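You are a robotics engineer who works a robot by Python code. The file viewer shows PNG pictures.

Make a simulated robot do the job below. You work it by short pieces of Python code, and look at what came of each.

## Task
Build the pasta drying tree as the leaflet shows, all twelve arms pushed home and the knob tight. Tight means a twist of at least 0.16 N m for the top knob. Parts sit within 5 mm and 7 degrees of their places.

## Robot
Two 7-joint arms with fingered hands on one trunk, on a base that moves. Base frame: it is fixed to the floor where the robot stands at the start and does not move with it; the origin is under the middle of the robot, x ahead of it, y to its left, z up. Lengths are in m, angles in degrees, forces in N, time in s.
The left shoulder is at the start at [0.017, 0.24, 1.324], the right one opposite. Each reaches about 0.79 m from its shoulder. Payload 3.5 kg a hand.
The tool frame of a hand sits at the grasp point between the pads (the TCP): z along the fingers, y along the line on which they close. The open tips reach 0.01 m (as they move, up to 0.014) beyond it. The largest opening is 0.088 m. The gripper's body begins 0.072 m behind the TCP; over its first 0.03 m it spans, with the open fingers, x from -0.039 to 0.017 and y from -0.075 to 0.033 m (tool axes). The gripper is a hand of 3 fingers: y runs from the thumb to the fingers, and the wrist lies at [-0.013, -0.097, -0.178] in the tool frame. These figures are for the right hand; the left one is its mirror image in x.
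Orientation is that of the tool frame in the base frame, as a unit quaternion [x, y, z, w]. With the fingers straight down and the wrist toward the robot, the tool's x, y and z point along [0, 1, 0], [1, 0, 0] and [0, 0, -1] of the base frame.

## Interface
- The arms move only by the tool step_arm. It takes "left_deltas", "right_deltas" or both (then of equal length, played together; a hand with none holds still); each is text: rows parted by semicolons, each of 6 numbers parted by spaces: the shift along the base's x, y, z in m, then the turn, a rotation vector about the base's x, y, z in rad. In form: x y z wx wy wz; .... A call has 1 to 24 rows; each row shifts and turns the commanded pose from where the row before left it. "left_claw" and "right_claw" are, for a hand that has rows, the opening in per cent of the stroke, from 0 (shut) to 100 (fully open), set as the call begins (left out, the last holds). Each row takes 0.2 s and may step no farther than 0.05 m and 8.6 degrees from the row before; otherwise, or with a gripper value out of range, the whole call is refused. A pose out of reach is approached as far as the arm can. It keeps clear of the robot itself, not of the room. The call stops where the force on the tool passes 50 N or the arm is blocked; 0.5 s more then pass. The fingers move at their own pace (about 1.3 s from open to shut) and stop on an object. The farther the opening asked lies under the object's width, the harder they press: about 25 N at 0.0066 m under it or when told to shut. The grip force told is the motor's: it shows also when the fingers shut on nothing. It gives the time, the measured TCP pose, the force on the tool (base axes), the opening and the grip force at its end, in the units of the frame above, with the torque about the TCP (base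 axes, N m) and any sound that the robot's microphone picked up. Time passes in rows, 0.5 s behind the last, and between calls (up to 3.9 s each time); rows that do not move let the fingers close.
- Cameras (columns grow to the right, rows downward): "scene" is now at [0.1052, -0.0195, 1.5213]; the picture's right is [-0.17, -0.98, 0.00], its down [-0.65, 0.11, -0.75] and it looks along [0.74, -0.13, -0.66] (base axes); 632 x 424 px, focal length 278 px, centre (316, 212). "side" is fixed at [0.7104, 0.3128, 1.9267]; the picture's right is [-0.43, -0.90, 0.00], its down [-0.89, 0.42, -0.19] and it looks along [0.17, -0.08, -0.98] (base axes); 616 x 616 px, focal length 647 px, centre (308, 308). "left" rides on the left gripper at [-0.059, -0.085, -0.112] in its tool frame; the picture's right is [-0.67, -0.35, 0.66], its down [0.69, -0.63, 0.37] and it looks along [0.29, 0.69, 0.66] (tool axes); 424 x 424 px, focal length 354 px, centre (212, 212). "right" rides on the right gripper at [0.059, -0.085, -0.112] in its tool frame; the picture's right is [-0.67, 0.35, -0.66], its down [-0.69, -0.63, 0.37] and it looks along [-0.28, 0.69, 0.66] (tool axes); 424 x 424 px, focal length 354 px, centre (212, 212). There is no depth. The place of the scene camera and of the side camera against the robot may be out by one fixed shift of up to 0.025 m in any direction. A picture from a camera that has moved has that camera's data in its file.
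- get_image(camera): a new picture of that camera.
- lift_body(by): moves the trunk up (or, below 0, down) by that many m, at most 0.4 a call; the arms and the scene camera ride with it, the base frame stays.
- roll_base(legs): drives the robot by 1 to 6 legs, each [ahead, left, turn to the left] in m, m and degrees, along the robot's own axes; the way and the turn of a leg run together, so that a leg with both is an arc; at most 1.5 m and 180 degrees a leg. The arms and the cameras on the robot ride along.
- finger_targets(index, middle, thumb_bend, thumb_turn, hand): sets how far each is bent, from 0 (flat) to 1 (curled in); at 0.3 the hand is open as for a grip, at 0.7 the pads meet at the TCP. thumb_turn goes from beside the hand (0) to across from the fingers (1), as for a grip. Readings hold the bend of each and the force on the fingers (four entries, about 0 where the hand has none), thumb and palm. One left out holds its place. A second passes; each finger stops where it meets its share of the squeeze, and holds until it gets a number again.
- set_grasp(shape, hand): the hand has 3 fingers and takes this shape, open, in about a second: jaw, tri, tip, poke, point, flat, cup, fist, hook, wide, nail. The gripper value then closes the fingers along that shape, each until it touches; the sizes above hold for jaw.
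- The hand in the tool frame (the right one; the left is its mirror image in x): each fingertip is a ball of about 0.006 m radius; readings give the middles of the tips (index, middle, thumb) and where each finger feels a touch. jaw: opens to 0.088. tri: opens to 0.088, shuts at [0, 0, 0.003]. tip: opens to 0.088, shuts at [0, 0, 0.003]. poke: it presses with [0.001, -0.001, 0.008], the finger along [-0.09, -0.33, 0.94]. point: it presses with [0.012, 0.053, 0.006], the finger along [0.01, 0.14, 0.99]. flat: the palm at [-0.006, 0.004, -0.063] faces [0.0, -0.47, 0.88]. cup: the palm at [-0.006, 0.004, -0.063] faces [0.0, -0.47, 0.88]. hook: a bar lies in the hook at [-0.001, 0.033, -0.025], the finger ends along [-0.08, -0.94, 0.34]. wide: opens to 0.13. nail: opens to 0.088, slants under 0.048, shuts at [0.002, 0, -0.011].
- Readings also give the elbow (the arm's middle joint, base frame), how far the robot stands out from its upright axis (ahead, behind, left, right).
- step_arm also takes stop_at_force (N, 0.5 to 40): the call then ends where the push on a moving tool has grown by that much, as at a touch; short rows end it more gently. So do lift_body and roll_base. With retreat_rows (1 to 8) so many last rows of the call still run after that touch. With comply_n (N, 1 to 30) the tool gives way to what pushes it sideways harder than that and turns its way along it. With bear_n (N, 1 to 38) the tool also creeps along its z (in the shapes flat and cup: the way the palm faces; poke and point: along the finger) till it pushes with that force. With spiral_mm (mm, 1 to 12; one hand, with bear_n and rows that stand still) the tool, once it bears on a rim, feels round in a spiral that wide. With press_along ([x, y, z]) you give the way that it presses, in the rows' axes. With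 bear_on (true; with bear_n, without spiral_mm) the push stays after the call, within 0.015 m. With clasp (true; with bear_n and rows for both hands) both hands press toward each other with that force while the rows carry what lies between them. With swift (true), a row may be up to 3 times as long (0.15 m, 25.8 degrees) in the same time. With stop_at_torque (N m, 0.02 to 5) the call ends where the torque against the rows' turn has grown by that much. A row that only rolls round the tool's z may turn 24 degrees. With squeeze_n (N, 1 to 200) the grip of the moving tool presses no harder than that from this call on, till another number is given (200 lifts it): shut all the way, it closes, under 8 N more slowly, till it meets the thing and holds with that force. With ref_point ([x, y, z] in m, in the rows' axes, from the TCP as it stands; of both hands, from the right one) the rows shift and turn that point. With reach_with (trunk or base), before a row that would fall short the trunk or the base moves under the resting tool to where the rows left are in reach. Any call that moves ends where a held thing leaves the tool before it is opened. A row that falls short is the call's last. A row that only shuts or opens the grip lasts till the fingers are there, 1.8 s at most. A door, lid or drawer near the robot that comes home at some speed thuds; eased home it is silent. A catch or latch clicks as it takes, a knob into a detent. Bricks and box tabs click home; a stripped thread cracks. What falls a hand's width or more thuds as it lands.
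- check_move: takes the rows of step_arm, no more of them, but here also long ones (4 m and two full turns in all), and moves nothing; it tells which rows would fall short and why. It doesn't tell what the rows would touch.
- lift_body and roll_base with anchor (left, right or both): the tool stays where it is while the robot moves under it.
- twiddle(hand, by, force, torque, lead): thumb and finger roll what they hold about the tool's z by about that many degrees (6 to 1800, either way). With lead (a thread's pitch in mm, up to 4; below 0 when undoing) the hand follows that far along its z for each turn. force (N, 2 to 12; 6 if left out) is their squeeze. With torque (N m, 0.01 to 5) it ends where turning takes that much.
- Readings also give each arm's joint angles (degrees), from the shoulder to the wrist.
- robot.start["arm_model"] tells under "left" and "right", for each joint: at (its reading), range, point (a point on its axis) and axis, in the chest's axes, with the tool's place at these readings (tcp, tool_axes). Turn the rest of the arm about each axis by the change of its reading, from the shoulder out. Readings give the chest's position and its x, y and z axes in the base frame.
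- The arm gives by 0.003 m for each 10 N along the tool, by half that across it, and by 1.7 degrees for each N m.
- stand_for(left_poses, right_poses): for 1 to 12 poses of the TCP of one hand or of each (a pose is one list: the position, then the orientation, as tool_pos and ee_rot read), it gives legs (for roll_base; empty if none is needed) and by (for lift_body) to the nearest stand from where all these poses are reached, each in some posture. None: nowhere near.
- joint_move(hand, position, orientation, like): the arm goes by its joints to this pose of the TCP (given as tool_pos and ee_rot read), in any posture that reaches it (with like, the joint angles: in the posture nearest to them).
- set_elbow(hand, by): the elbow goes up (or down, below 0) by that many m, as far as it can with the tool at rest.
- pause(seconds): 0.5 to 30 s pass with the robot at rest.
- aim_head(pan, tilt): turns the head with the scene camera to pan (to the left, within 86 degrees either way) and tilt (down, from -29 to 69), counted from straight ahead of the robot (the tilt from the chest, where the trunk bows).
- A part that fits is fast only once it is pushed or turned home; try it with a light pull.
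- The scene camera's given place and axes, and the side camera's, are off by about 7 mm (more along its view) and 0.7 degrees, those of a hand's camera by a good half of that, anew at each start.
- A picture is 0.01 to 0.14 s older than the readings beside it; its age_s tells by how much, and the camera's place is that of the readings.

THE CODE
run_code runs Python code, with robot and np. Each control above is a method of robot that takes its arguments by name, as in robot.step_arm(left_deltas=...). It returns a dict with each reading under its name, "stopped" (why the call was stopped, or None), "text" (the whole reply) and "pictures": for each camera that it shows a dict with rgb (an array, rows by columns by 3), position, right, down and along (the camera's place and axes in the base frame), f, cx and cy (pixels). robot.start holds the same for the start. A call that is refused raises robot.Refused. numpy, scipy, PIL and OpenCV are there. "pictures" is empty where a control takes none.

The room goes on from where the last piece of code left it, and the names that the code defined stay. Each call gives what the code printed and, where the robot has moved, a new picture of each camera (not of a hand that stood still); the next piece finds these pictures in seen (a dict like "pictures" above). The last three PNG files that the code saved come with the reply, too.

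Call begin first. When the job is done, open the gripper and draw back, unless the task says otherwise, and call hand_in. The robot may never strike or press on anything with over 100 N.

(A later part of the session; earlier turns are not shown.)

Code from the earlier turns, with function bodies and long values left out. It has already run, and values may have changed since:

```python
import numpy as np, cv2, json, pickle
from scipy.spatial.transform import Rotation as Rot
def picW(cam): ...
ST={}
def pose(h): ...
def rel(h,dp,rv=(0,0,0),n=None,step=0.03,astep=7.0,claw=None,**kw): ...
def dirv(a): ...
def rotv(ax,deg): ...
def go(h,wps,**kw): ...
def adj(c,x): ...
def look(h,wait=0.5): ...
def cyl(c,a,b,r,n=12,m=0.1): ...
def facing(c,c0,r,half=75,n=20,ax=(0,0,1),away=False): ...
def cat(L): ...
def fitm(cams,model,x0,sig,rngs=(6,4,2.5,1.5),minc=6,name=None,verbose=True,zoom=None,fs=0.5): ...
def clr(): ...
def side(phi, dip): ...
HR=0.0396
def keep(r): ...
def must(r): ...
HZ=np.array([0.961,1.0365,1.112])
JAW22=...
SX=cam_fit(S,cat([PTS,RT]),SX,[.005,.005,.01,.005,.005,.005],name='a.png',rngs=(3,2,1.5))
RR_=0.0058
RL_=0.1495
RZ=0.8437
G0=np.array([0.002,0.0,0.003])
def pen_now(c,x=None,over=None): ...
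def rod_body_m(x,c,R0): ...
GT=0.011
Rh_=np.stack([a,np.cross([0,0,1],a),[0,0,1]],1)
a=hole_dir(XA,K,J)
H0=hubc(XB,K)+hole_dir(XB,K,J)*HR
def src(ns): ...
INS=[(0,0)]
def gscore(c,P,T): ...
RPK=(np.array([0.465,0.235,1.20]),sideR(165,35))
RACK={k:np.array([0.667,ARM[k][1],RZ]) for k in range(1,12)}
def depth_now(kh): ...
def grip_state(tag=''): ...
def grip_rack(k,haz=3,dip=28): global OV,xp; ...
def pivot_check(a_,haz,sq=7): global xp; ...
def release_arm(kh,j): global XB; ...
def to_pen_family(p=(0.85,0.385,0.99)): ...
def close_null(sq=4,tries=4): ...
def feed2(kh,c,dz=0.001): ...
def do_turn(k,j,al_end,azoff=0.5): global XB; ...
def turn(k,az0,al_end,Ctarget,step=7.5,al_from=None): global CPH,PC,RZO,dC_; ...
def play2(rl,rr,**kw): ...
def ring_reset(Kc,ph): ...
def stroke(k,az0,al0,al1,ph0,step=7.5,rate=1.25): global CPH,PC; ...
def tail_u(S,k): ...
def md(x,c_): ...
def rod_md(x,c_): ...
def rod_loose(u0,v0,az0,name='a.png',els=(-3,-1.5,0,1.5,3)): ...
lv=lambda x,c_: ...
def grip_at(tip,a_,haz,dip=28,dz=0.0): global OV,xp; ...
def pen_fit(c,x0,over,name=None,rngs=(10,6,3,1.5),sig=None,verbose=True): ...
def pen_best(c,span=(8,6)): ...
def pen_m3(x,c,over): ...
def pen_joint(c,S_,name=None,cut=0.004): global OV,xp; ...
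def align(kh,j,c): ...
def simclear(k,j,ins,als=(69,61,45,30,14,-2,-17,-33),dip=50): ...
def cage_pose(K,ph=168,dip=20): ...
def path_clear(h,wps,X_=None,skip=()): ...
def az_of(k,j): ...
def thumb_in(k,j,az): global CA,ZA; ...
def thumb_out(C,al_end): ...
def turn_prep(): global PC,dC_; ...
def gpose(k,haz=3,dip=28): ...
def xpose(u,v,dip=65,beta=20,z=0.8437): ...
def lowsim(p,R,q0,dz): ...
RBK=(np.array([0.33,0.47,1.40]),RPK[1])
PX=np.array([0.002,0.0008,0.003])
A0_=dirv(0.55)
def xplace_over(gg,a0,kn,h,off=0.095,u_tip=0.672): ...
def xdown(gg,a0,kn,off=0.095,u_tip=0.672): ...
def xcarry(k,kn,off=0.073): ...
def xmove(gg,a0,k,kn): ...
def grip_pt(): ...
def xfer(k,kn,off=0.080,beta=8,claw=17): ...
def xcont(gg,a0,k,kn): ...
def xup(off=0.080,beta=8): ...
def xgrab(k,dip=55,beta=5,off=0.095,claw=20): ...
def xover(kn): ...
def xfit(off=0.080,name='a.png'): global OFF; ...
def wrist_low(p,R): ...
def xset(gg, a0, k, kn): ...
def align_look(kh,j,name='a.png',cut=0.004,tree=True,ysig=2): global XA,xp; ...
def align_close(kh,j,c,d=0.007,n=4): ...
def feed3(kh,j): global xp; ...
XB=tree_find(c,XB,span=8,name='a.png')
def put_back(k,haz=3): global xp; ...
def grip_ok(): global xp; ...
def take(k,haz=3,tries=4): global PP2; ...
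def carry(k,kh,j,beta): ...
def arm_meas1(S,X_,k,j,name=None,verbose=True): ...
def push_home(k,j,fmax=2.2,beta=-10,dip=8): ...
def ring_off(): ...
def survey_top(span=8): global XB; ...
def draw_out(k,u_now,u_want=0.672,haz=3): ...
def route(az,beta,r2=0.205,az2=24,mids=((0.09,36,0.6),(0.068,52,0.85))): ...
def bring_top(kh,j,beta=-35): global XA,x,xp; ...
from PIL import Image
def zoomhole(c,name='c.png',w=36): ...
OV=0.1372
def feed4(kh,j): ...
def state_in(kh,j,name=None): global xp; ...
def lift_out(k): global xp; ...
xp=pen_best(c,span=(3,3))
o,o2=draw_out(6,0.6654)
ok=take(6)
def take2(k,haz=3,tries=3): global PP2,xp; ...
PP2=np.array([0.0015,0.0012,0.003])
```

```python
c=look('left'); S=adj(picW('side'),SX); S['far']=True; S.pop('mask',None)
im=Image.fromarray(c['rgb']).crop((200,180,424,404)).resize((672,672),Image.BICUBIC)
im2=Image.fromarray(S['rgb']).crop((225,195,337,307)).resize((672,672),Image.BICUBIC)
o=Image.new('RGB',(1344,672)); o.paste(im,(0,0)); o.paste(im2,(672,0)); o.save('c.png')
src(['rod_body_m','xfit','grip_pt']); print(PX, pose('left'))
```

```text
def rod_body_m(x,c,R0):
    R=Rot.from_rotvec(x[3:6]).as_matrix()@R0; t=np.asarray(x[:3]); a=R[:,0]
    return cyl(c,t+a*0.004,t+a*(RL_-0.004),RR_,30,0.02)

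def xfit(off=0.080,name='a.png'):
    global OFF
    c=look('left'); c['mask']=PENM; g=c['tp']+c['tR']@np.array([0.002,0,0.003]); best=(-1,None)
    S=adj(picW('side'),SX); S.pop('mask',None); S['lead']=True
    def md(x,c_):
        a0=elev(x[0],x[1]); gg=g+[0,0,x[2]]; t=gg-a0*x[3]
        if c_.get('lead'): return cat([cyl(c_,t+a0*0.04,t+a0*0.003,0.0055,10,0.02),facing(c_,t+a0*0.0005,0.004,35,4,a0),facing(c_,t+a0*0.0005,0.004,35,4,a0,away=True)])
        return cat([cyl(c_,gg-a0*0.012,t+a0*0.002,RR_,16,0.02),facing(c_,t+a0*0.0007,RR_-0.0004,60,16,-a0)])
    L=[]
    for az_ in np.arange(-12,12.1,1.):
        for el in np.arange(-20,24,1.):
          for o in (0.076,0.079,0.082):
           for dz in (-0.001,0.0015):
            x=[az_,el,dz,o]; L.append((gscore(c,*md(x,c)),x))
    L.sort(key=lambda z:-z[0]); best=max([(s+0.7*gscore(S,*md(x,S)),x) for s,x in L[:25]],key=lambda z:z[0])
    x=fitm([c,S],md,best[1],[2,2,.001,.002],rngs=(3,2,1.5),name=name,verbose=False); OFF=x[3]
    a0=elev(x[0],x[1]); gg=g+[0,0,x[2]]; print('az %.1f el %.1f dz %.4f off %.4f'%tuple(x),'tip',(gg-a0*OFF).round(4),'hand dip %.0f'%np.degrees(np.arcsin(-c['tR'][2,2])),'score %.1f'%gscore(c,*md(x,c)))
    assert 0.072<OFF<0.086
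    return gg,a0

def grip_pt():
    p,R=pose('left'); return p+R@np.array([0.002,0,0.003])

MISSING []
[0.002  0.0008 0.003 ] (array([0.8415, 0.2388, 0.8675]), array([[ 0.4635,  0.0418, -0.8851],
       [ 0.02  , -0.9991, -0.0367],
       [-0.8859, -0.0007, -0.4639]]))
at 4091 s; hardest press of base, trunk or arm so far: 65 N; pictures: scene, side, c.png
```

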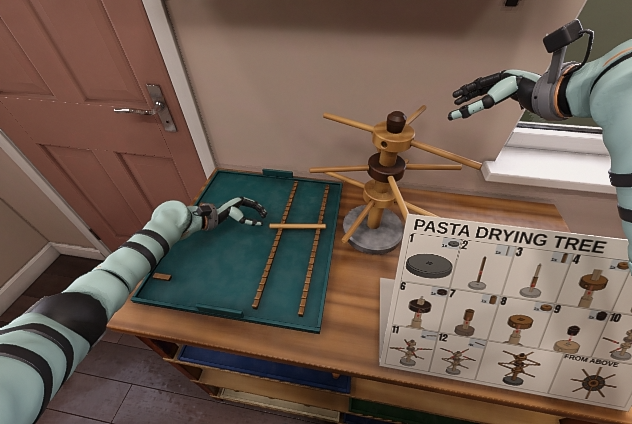

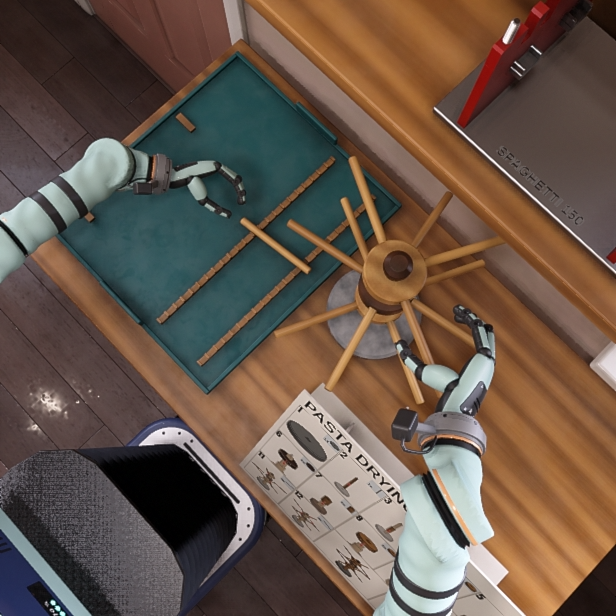

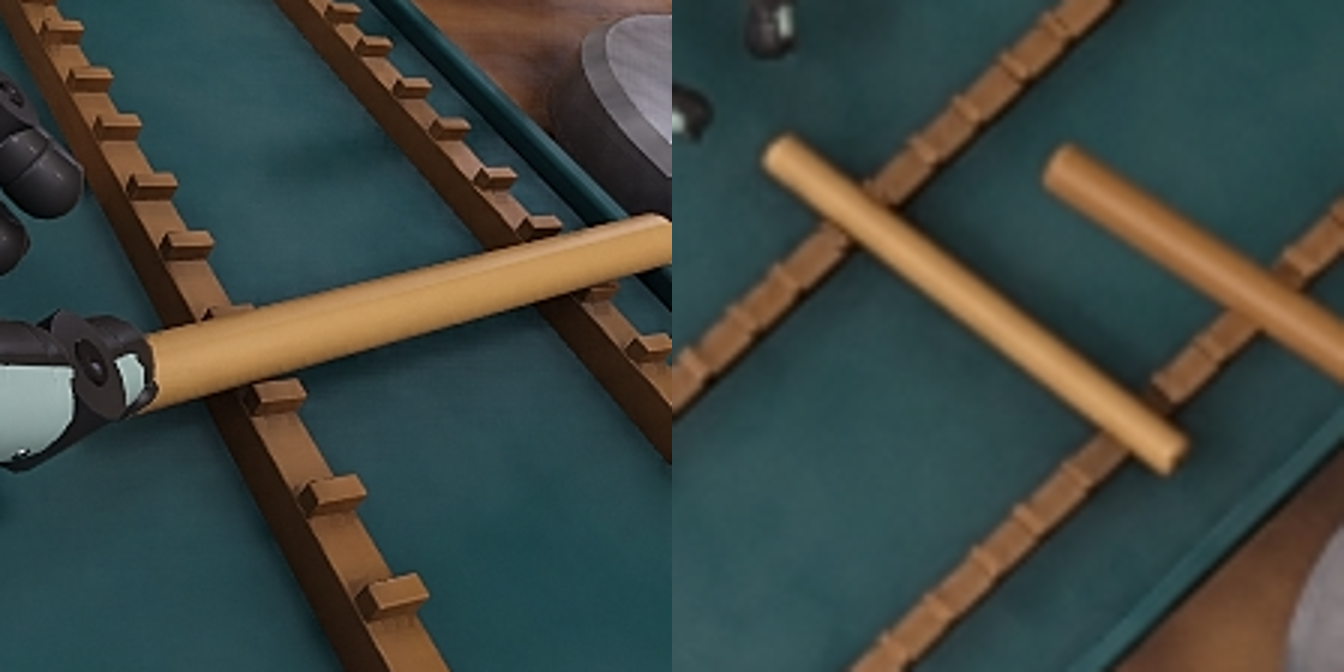

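```python
def fit_rod(x0,name='b.png'):
    S=adj(picW('side'),SX); S['far']=True; S.pop('mask',None); best=(-1,None)
    def md(x,c):
        a_=dirv(x[2]); t=np.array([x[0],x[1],RZ]); e=t+a_*RL_
        return cat([cyl(c,t+a_*0.003,e-a_*0.003,RR_-0.0004,24,0.02),facing(c,t+a_*0.0005,0.0045,45,7,a_),facing(c,t+a_*0.0005,0.0045,45,7,a_,away=True),facing(c,e-a_*0.0005,0.0045,45,7,a_),facing(c,e-a_*0.0005,0.0045,45,7,a_,away=True)])
    for du in np.arange(-0.006,0.0061,0.001):
        for dv in np.arange(-0.005,0.0051,0.001):
            for da in np.arange(-3,3.1,0.5):
                x=np.array(x0)+[du,dv,da]; s=gscore(S,*md(x,S))
                if s>best[0]: best=(s,x)
    return fitm([S],md,best[1],[.003,.003,2],rngs=(2.5,2,1.5),verbose=False,name=name)
xr=fit_rod([0.675,0.218,9]); print(xr, xr[:2]+dirv(xr[2])[:2]*RL_)
```

```text
[0.6736 0.2226 7.694 ] [0.8218 0.2426]
at 4091 s; hardest press of base, trunk or arm so far: 65 N; pictures: b.png
```

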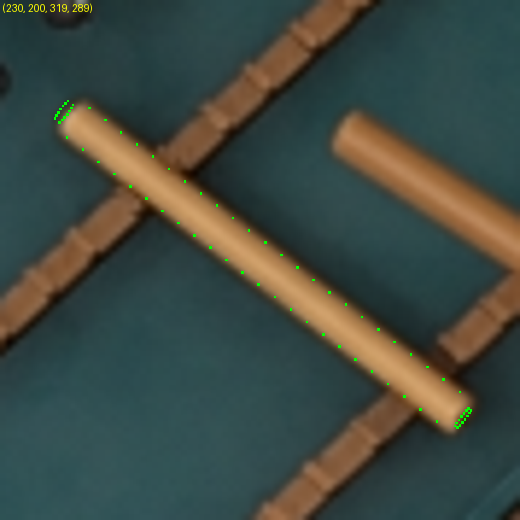

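```python
def grip_at(tip,yaw,dip=28):
    global xp,OV
    haz=yaw+2.5; Rrod=rotv([0,0,1],yaw); a_=Rrod[:,0]; RP=side(haz,dip); gp=tip+a_*(RL_-GT+0.0005); pg=gp-RP@PP2
    must(go('left',[(pg+a_*0.03+[0,0,0.03],RP),(pg+a_*0.026+[0,0,0.02],RP)],claw=21,squeeze_n=200,stop_at_force=3))
    c=look('left',0); d=gp-(c['tp']+c['tR']@PP2)
    must(rel('left',d+a_*0.021+[0,0,0.003],n=3,stop_at_force=2.5))
    c=look('left'); c['mask']=JAW22
    x=fitm([c],lambda x,c: rod_body_m(x,c,Rrod),np.r_[tip,0,0,0],[.00005,.003,.00005,.001,.0005,.004],rngs=(6,4,2.5,1.5),verbose=False)
    Rr_=Rot.from_rotvec(x[3:]).as_matrix()@Rrod; gp2=x[:3]+Rr_[:,0]*(RL_-GT+0.0005); print('cam dv %.4f'%(gp2[1]-gp[1])); assert abs(gp2[1]-gp[1])<0.004; gp[1]=0.4*gp[1]+0.6*gp2[1]
    r=rel('left',gp-(c['tp']+c['tR']@PP2),n=8,stop_at_force=1.8)
    if r['stopped']: print(ST['left_finger forces'],ST.get('left_touch')); must(r)
    close_null()
    c=look('left',0); t_=c['tR'].T@(tip-c['tp']); d0=-c['tR'].T@a_; OV=float((t_-G0)@d0); xp=np.array([0,0,np.arcsin(d0[0]),np.arcsin(d0[1]),0])
    return a_,haz
PP2=np.array([0.0016,0.0012,0.003])
a_,haz=grip_at(np.r_[xr[:2],RZ],xr[2]); pivot_check(a_,haz); print(grip_ok()); keep(robot.pause(seconds=2)); print(grip_ok(),OV)
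```

```text
cam dv 0.0001
close F(tool) [-0.   1.1 -0.2] z 0.8476 open 0.0055 f [1.4 1.8 2.6] g [-0.0008  0.0006] tips [[-4.9, 8.9], [8.6, 7.8], [0.0, -9.6]]
   shift [-0.      0.0007  0.    ]
close F(tool) [-0.2 -1.   0.1] z 0.8479 open 0.0054 f [2.5 1.4 4.6] g [0.0006 0.0008] tips [[-4.9, 9.0], [10.4, 8.7], [0.0, -10.0]]
pivot open 0.0058 f [2.  2.4 3.3] g [0.0006 0.0013] tips [[-4.9, 9.0], [10.4, 8.7], [0.0, -9.2]]
7N open 0.0053 f [3.8 4.1 5.7] g [0.0014 0.0013] tips [[-5.1, 6.9], [9.4, 9.5], [-0.9, -7.9]]
wait open 0.0059 f [3.  4.2 5.8] g [0.0015 0.0006] tips [[-5.1, 6.9], [9.4, 9.5], [0.0, -9.4]]
pen: g [-0.0008  0.    ] ang [-8.24 -0.52] open 0.0059 [3.0, 4.2, 0.0, 0.0, 5.8, 0.0]
gx -0.0008 ang [-8.2 -0.5] ratio 0.71 open 0.0059 OK
True
gx -0.0007 ang [-7.8 -0.2] ratio 0.79 open 0.0059 OK
True 0.13859419983037602
at 4110 s; hardest press of base, trunk or arm so far: 65 N; pictures: scene, left, side
```

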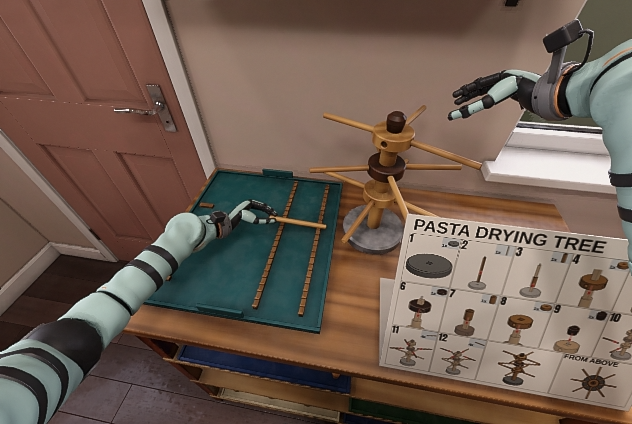

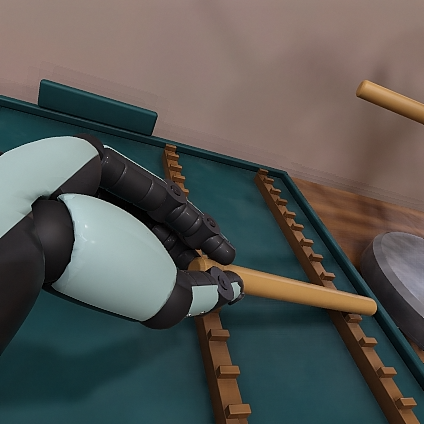

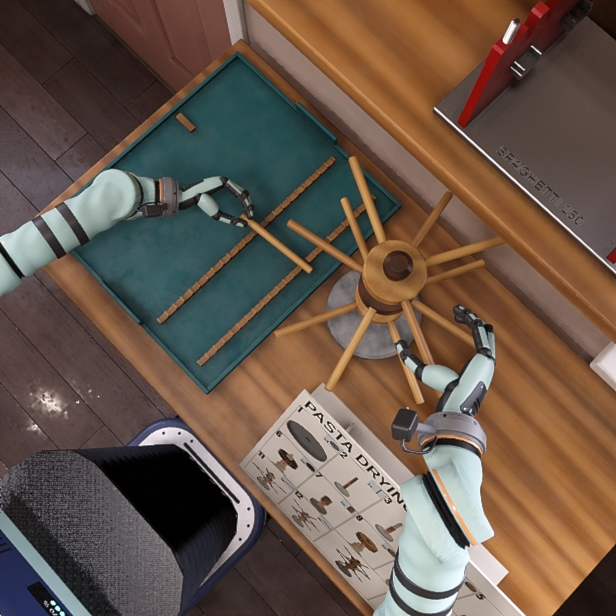

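```python
lift_out(6)
c,t,a_=bring_top(2,0,-35); grip_state('there')
```

```text
lift open 0.0059 f [3.1 3.9 5.7] g [0.0012 0.001 ] tips [[-5.1, 6.9], [10.0, 8.5], [-0.2, -8.5]]
gx -0.0006 ang [-7.5 -0.3] ratio 0.79 open 0.0059 OK
pen: g [-0.0006  0.    ] ang [-7.55 -0.28] open 0.0059 [3.0, 3.9, 0.0, 0.0, 5.6, 0.0]
[10.2, 62.4, -28.4, 96.7, 157.4, -19.3, -14.4]
out open 0.0047 f [3.  5.6 6. ] g [0.0011 0.0007] tips [[-5.1, 6.9], [10.8, 7.4], [-0.1, -9.0]]
[12.1, 85.2, -21.5, 117.6, 145.3, 5.1, 29.4]
pen: g [-0.0001  0.    ] ang [ 0.57 -0.17] open 0.0055 [2.0, 4.3, 0.0, 0.1, 4.3, 0.1]
[71.2, 38.9, -77.1, 136.8, 118.6, 153.5, -27.7]
left {'counter': 0.242, 'wall': 0.392, 'shelf': 0.325, 'leaf': 0.102, 'tray': 0.208, 'post': 0.141} elbow [0.92 0.51 1.16]
right {'counter': 0.212, 'wall': 0.209, 'shelf': 0.131, 'leaf': 0.083, 'tray': 0.376, 'post': 0.069} elbow [0.23 0.54 1.09]
tree [   0.5511    0.193    -0.0022    0.0018   -0.0006 -656.0659]
pen [0. 0.] [ 7.6  -0.21] OV 0.1388 | tip [ 0.0328  0.0123 -0.0145] axis [ 0.991 -0.087  0.106] [1.9, 4.5, 0.1, 0.1, 4.8, 0.0]
there open 0.0054 f [1.9 4.5 4.8] g [0.0013 0.0015] tips [[-5.1, 6.9], [9.2, 9.5], [-0.2, -7.9]]
at 4139 s; hardest press of base, trunk or arm so far: 65 N; pictures: scene, left, side, a.png, b.png
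```

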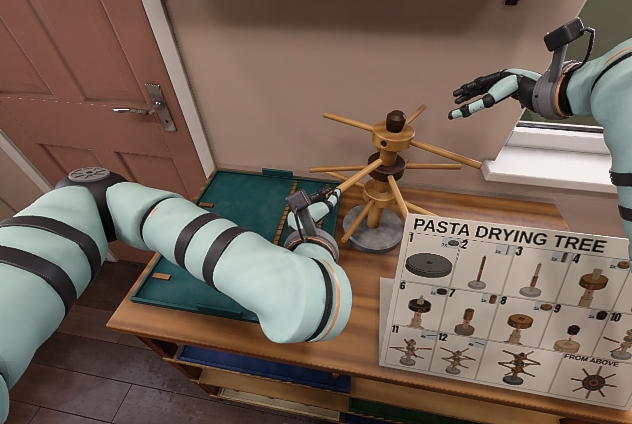

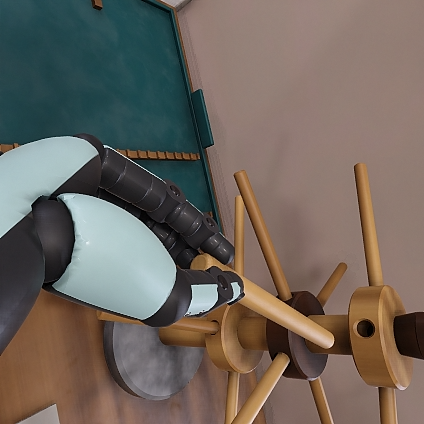

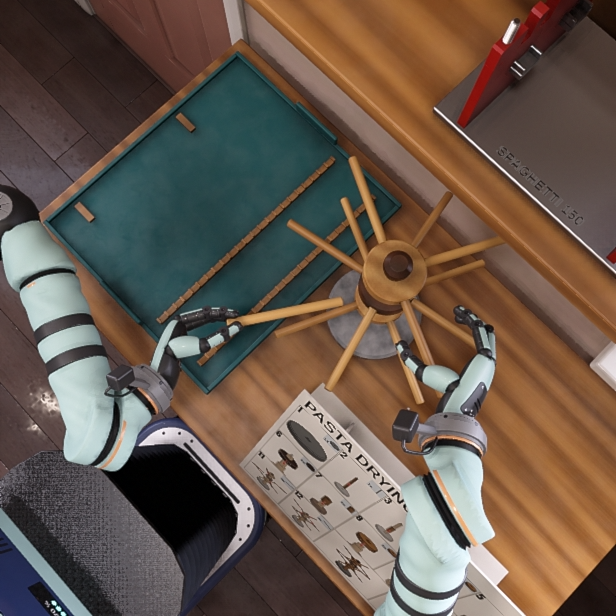

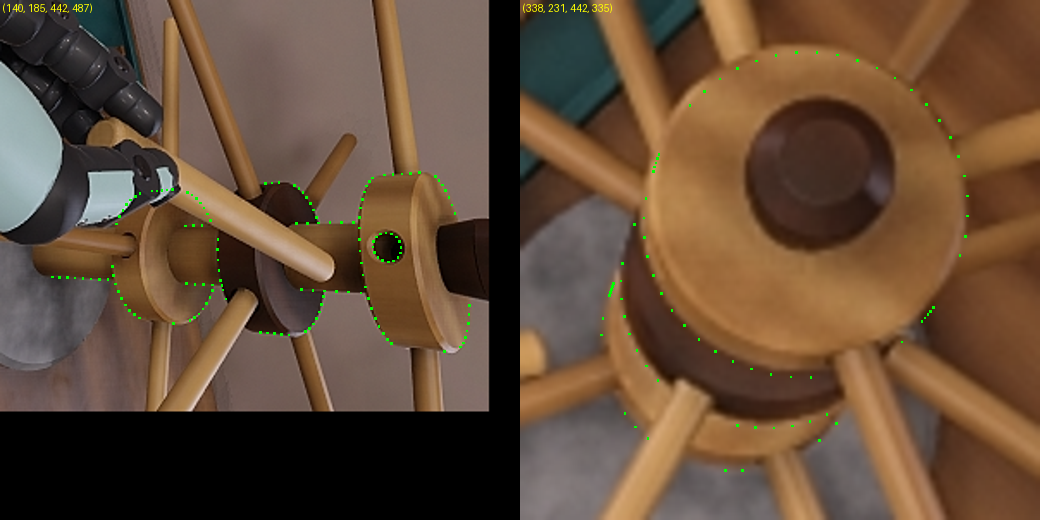

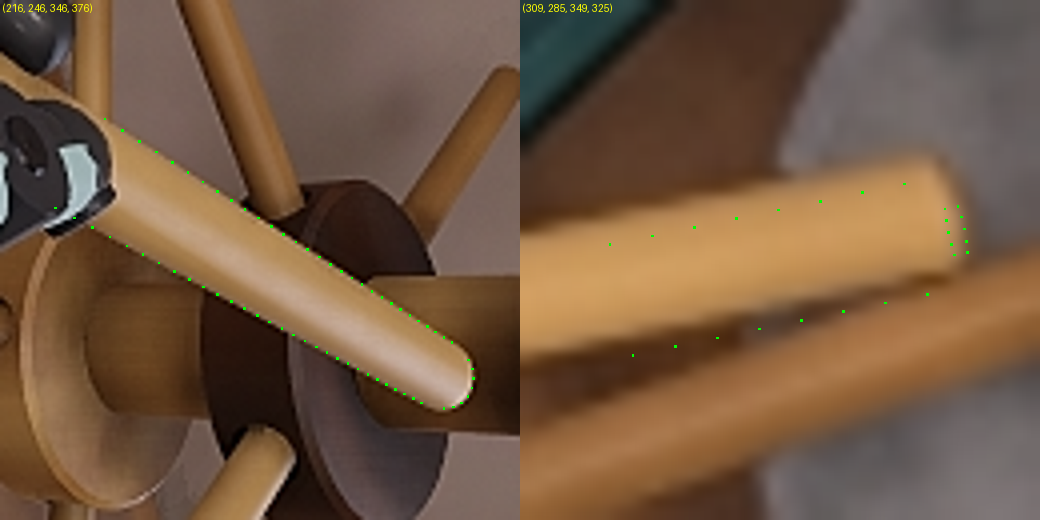

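```python
c=align(2,0,c); c=align_close(2,0,c,d=0.008,n=2); print(OV)
t,a_,g=pen_now(c)
must(rel('left',H0+a*0.003+[0,0,0.0003]-t,n=4,stop_at_force=2)); keep(robot.pause(seconds=0.7))
c=look('left'); xp=pen_best(c,span=(3,3)); t,a_,g=pen_now(c); print(Rh_.T@(t-H0),Rh_.T@(g-H0)); zoomhole(c,w=24); print(ST['left_joint angles']); clr()
```

```text
tree [   0.5516    0.1927   -0.002     0.0016    0.001  -656.0655]
pen [0.0001 0.    ] [ 7.77 -0.19] OV 0.1386 | tip [ 0.0156 -0.      0.0003] axis [ 1.    -0.002 -0.002] [1.9, 4.4, 0.1, 0.0, 4.8, 0.0]
tree [   0.5517    0.193    -0.0005    0.0013    0.0004 -656.0652]
pen [0.0001 0.    ] [ 7.87 -0.18] OV 0.1387 | tip [ 0.0079 -0.0003 -0.0005] axis [ 1.    -0.003 -0.   ] [2.0, 4.5, 0.1, 0.1, 4.8, 0.1]
0.13874330265501197
[ 0.0029  0.0004 -0.0004] [ 0.1417 -0.0001 -0.0003]
[328.0245 341.1971] [364.9959 282.8632]
[72.1, 34.2, -79.4, 128.0, 111.6, 154.6, -24.7]
left {'counter': 0.236, 'wall': 0.366, 'shelf': 0.31, 'leaf': 0.085, 'tray': 0.202, 'post': 0.113} elbow [0.9  0.5  1.16]
right {'counter': 0.212, 'wall': 0.209, 'shelf': 0.131, 'leaf': 0.083, 'tray': 0.376, 'post': 0.069} elbow [0.23 0.54 1.09]
at 4146 s; hardest press of base, trunk or arm so far: 65 N; pictures: scene, left, side, a.png, b.png, c.png
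```

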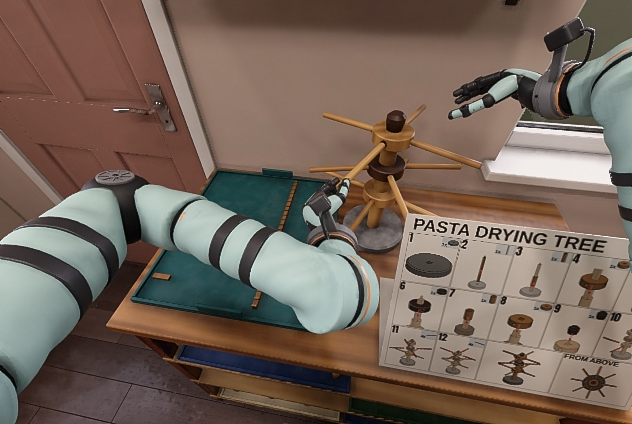

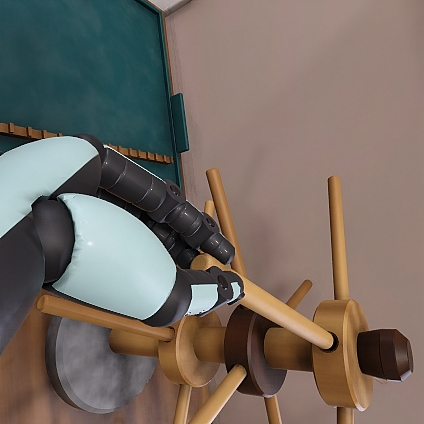

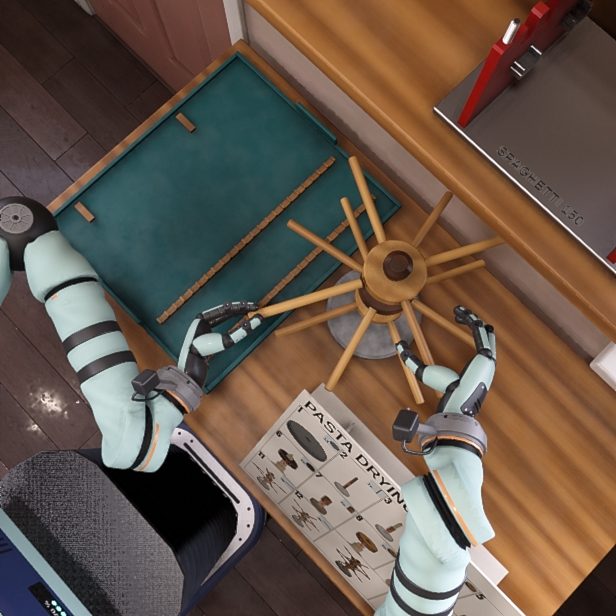

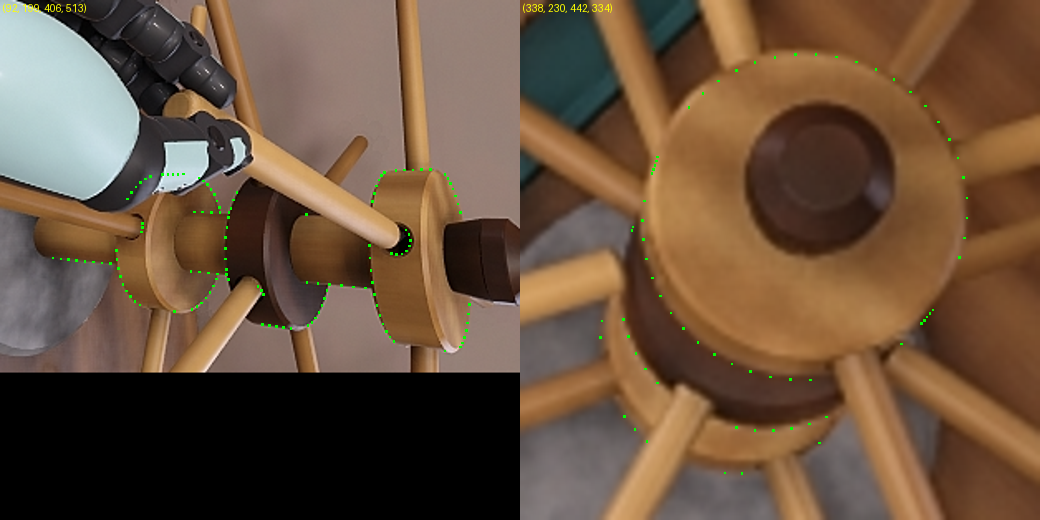

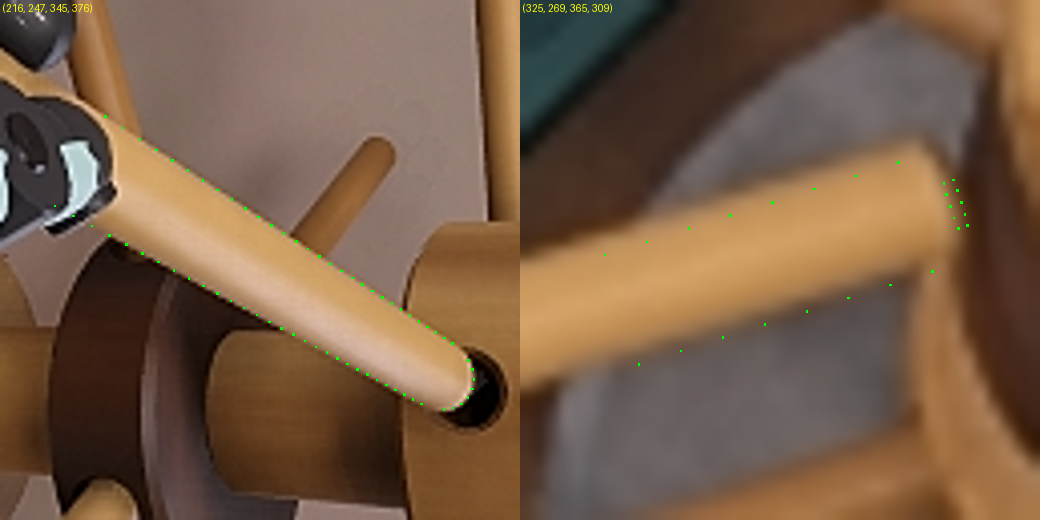

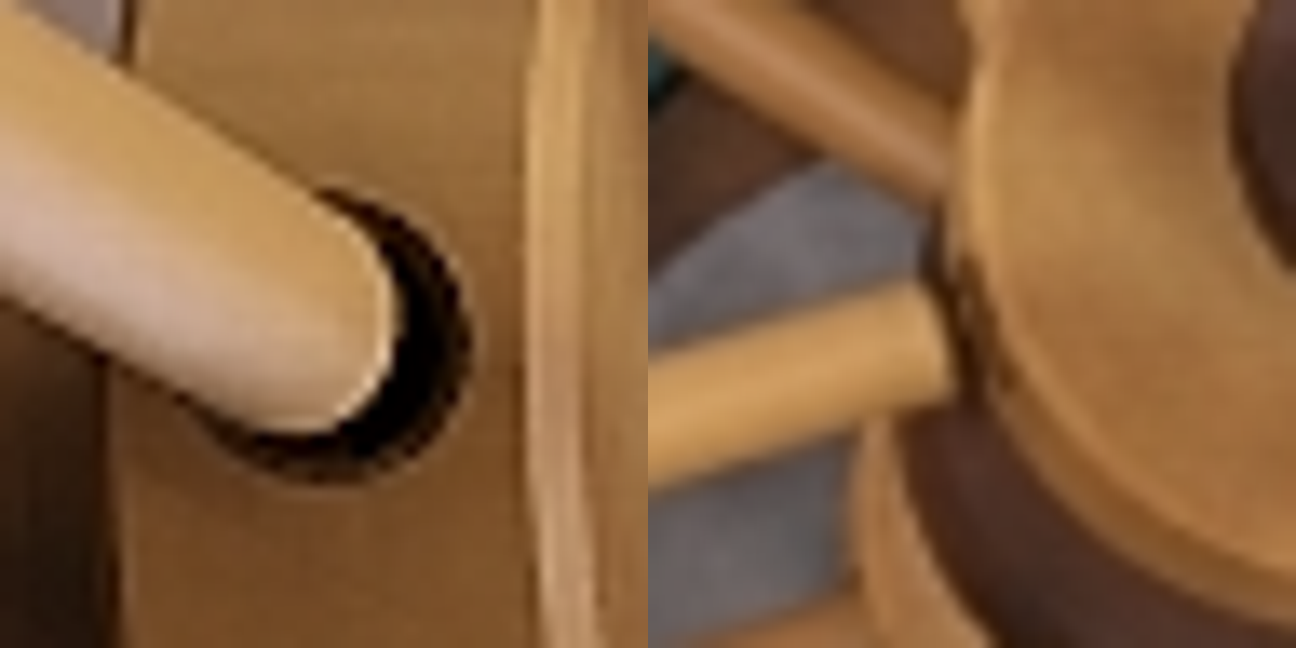

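```python
must(rel('left',Rh_@np.array([-0.001,0.0003,0.0009]),n=2,stop_at_force=1.8))
r=rel('left',-a*0.009,n=6,stop_at_force=1.8); dep,sh,c=depth_now(2)
assert not r['stopped'] and dep>0.0045
r=rel('left',-a*0.016+[0,0,0.001],n=8,stop_at_force=1.8); dep,sh,c=depth_now(2)
for i in range(4):
    if sh[0]<-0.0072: break
    r=rel('left',-a*0.004+[0,0,0.0015],n=4,stop_at_force=2); dep,sh,c=depth_now(2)
    if r['stopped']: break
grip_state(); clr()
```

```text
depth 6.6 hub shift [-0.4 -0.4 -1.4] F [ 0.7  0.2 -0.1] [1.9, 4.6, 0.0, 0.0, 4.8, 0.1]
depth 22.9 hub shift [-0.3  0.4 -1.1] F [ 0.5  0.7 -0.6] [1.9, 3.9, 0.0, 0.1, 4.6, 0.0]
depth 23.9 hub shift [-2.3  1.2 -0.6] F [ 0.2 -0.5 -1.9] [1.9, 5.2, 0.0, 0.1, 5.1, 0.0]
depth 24.1 hub shift [-6.9  1.  -0.2] F [-0.2  0.6 -0.5] [1.8, 5.1, 0.1, 0.0, 5.1, 0.0]
depth 24.3 hub shift [-10.6   1.2  -0.7] F [-0.5 -0.4 -0.4] [1.7, 4.7, 0.0, 0.1, 4.8, 0.0]
 open 0.0054 f [1.7 4.7 4.8] g [0.0017 0.0014] tips [[-4.6, 7.1], [9.5, 9.7], [0.3, -8.1]]
left {'counter': 0.244, 'wall': 0.334, 'shelf': 0.286, 'leaf': 0.077, 'tray': 0.21, 'post': 0.077} elbow [0.89 0.5  1.14]
right {'counter': 0.212, 'wall': 0.209, 'shelf': 0.132, 'leaf': 0.084, 'tray': 0.376, 'post': 0.069} elbow [0.23 0.54 1.09]
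at 4156 s; hardest press of base, trunk or arm so far: 65 N; pictures: scene, left, side
```

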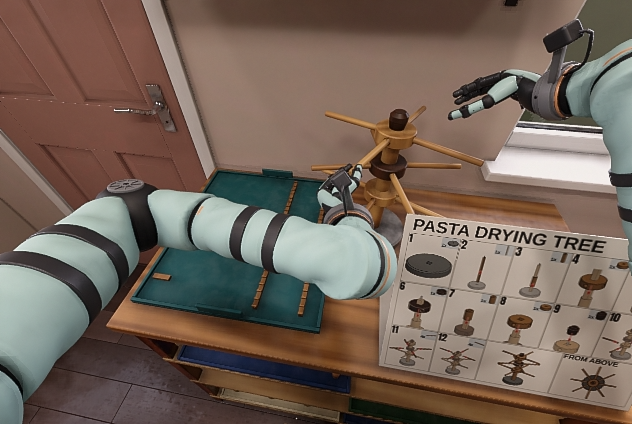

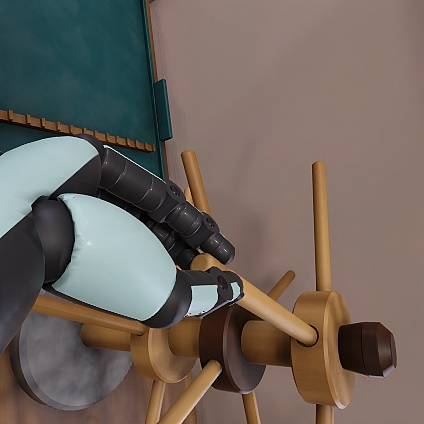

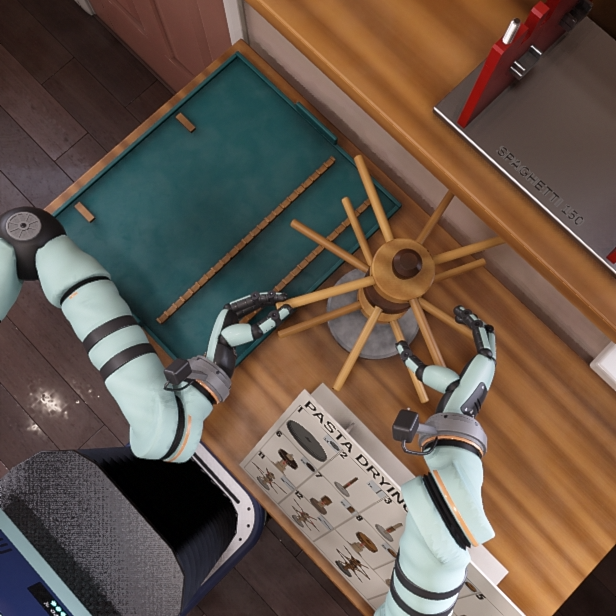

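```python
must(rel('left',a*(-sh[0]-0.002)+[0,0,-0.006],n=8)); dep,sh,c=depth_now(2)
c,S,x=release_arm(2,0); XB[3:5]=0
print(arm_meas1(S,XB,2,0,'b.png')); print(INS)
x=push_home(0,0,fmax=2.0,beta=-35); clr()
```

```text
depth 24.1 hub shift [-2.1  1.1 -0.5] F [-0.2  0.8  0.4] [1.8, 4.4, 0.0, 0.0, 4.8, 0.1]
tree [   0.5509    0.1925   -0.0023    0.0026   -0.0032 -656.0652]
arm 2 0 az-hole -0.4 el -2.4 r 0.1654
arm 2 0 az 63.4 az-hole -0.5 r 0.1653
[ 1.1073 -0.04    0.1653]
[(0, 0), (0, 1), (0, 2), (0, 3), (1, 3), (1, 0), (1, 1), (1, 2), (2, 1), (2, 2), (2, 3), (2, 0)]
arm 0 0 az 66.0 az-hole 2.1 r 0.1675
(0.036, (0, np.float64(0.23), 0.012)) every row is in reach
left fin
[(2.9, 0.7), (0.5, 1.6), (-1.0, 2.4)]
arm 0 0 az 65.9 az-hole 2.0 r 0.1665
left {'counter': 0.097, 'wall': 0.415, 'shelf': 0.432, 'leaf': 0.082, 'tray': 0.063, 'post': 0.161} elbow [0.94 0.56 1.07]
right {'counter': 0.212, 'wall': 0.208, 'shelf': 0.132, 'leaf': 0.083, 'tray': 0.375, 'post': 0.068} elbow [0.23 0.54 1.09]
at 4183 s; hardest press of base, trunk or arm so far: 65 N; pictures: scene, left, side, a.png, b.png
```

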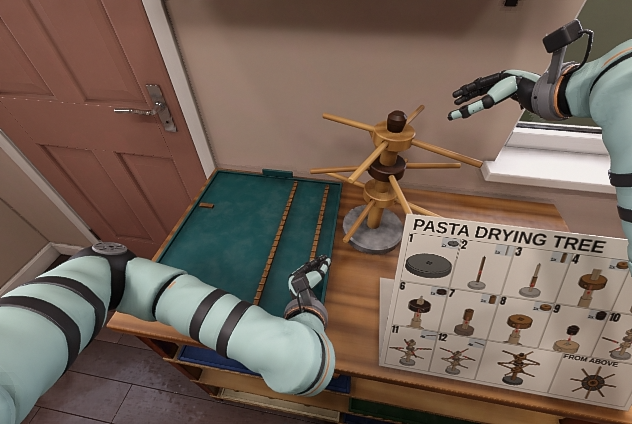

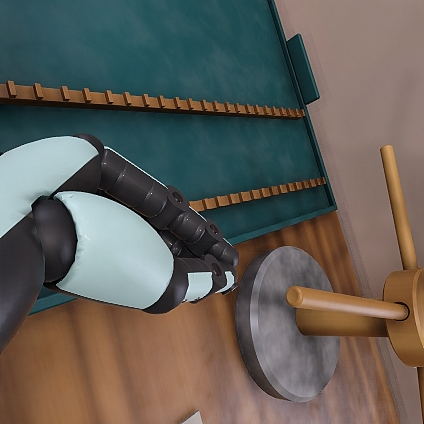

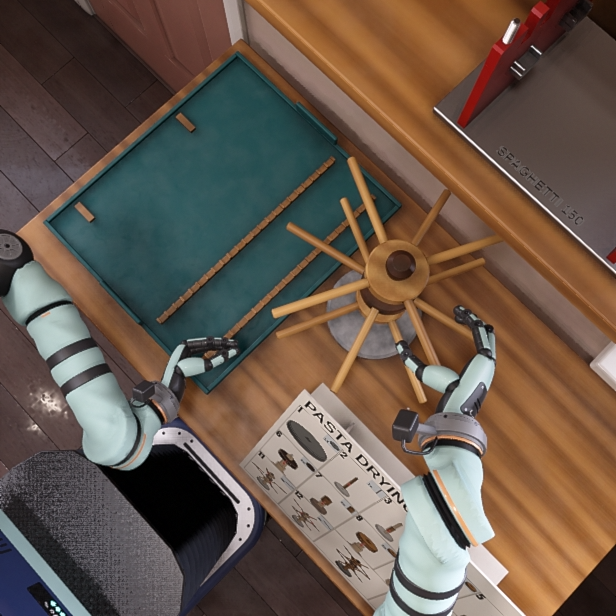

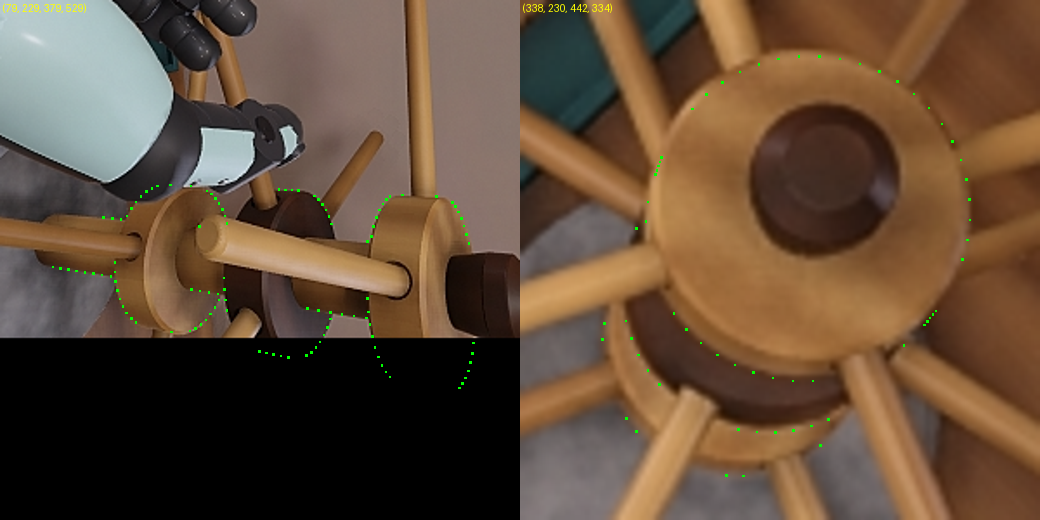

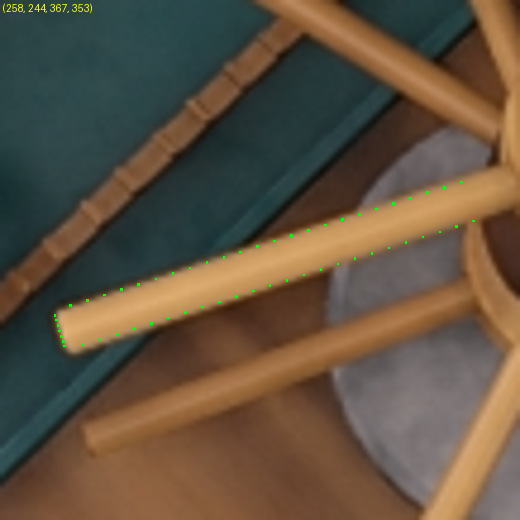

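```python
import time
names=sorted(k for k,v in globals().items() if callable(v) and getattr(v,'__module__',None) in (None,'__main__',globals().get('__name__')) and not k.startswith('_')); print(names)
src(['tree_clear','env_clear','arm_spheres','rodR','sideR','side'])
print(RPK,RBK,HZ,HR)
```

```text
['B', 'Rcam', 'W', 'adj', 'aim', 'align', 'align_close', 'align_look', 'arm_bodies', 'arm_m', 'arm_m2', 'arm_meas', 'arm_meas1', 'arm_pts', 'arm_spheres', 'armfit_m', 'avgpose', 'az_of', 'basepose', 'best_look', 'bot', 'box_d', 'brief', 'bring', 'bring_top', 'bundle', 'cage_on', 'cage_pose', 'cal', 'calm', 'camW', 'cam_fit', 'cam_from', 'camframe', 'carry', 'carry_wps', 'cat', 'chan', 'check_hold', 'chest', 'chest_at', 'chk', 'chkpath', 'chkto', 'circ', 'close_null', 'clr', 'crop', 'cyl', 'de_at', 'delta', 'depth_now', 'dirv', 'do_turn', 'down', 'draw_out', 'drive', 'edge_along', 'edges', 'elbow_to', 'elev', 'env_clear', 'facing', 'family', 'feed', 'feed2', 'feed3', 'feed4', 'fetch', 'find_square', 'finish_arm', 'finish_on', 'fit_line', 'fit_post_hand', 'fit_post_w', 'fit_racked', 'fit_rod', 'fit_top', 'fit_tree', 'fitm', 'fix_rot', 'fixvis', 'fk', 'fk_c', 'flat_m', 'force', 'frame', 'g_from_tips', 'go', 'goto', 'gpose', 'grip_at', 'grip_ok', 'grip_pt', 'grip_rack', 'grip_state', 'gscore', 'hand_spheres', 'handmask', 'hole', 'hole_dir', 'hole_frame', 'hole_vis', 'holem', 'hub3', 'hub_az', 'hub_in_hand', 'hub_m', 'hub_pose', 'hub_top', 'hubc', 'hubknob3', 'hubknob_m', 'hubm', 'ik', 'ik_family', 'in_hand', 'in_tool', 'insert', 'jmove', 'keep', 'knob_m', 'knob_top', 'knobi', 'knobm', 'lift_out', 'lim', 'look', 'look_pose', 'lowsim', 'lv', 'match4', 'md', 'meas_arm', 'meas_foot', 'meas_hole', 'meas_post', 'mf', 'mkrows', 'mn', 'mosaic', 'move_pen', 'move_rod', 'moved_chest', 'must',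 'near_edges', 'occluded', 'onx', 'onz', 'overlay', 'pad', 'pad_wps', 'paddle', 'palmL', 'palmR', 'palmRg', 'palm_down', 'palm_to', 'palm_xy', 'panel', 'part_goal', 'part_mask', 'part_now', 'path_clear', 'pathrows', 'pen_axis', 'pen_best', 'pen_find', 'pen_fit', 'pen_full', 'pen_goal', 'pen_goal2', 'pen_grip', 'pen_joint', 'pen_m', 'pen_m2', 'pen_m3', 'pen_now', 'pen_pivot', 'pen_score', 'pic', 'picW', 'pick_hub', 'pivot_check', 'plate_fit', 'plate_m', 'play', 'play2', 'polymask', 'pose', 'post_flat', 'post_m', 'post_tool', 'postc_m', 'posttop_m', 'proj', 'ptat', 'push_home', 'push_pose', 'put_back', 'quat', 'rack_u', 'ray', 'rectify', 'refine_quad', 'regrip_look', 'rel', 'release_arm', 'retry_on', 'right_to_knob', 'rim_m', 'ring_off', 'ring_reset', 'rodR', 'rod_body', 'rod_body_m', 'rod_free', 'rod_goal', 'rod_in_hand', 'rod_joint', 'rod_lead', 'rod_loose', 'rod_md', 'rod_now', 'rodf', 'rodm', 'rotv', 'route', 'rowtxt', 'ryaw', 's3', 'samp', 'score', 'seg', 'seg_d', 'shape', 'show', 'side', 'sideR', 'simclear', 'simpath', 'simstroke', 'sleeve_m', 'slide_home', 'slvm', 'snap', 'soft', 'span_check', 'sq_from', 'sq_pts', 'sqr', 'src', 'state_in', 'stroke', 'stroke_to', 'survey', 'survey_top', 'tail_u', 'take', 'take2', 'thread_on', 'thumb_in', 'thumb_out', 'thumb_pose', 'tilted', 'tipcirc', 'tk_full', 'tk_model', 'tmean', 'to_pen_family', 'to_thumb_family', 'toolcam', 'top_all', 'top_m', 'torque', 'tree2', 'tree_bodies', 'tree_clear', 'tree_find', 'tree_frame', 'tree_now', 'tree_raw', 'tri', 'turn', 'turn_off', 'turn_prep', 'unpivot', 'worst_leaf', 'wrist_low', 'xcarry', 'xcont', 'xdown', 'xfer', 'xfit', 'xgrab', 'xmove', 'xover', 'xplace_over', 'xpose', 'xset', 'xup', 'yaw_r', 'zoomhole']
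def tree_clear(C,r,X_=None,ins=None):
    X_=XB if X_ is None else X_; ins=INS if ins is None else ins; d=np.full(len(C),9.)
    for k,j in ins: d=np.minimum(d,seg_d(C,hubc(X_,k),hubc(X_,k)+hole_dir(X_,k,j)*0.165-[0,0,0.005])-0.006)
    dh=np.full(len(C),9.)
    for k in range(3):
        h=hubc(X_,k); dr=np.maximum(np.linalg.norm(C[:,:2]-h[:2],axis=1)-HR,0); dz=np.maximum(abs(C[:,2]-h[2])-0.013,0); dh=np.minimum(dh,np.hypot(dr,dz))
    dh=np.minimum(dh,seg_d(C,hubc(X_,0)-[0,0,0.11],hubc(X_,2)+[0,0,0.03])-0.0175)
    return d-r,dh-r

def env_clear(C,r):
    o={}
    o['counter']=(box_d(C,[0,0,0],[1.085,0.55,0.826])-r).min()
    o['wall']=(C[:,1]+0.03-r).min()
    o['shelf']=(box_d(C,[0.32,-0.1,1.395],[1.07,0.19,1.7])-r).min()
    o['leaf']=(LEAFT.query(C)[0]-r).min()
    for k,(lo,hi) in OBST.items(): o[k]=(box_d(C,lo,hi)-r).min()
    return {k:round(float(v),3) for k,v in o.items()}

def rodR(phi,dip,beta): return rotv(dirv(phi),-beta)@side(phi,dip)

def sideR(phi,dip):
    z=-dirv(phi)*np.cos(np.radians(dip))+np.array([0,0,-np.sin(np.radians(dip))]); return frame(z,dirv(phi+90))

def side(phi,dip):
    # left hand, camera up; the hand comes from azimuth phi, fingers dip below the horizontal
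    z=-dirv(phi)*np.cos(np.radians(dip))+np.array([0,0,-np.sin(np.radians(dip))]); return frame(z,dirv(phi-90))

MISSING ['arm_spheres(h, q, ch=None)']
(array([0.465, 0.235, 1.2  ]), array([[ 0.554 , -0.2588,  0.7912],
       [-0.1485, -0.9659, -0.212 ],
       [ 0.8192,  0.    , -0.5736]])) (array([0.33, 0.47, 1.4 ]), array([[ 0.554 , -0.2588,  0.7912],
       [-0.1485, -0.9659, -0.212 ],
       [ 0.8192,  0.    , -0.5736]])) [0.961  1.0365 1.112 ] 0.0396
at 4183 s; hardest press of base, trunk or arm so far: 65 N; pictures: none, as the robot has not moved
```

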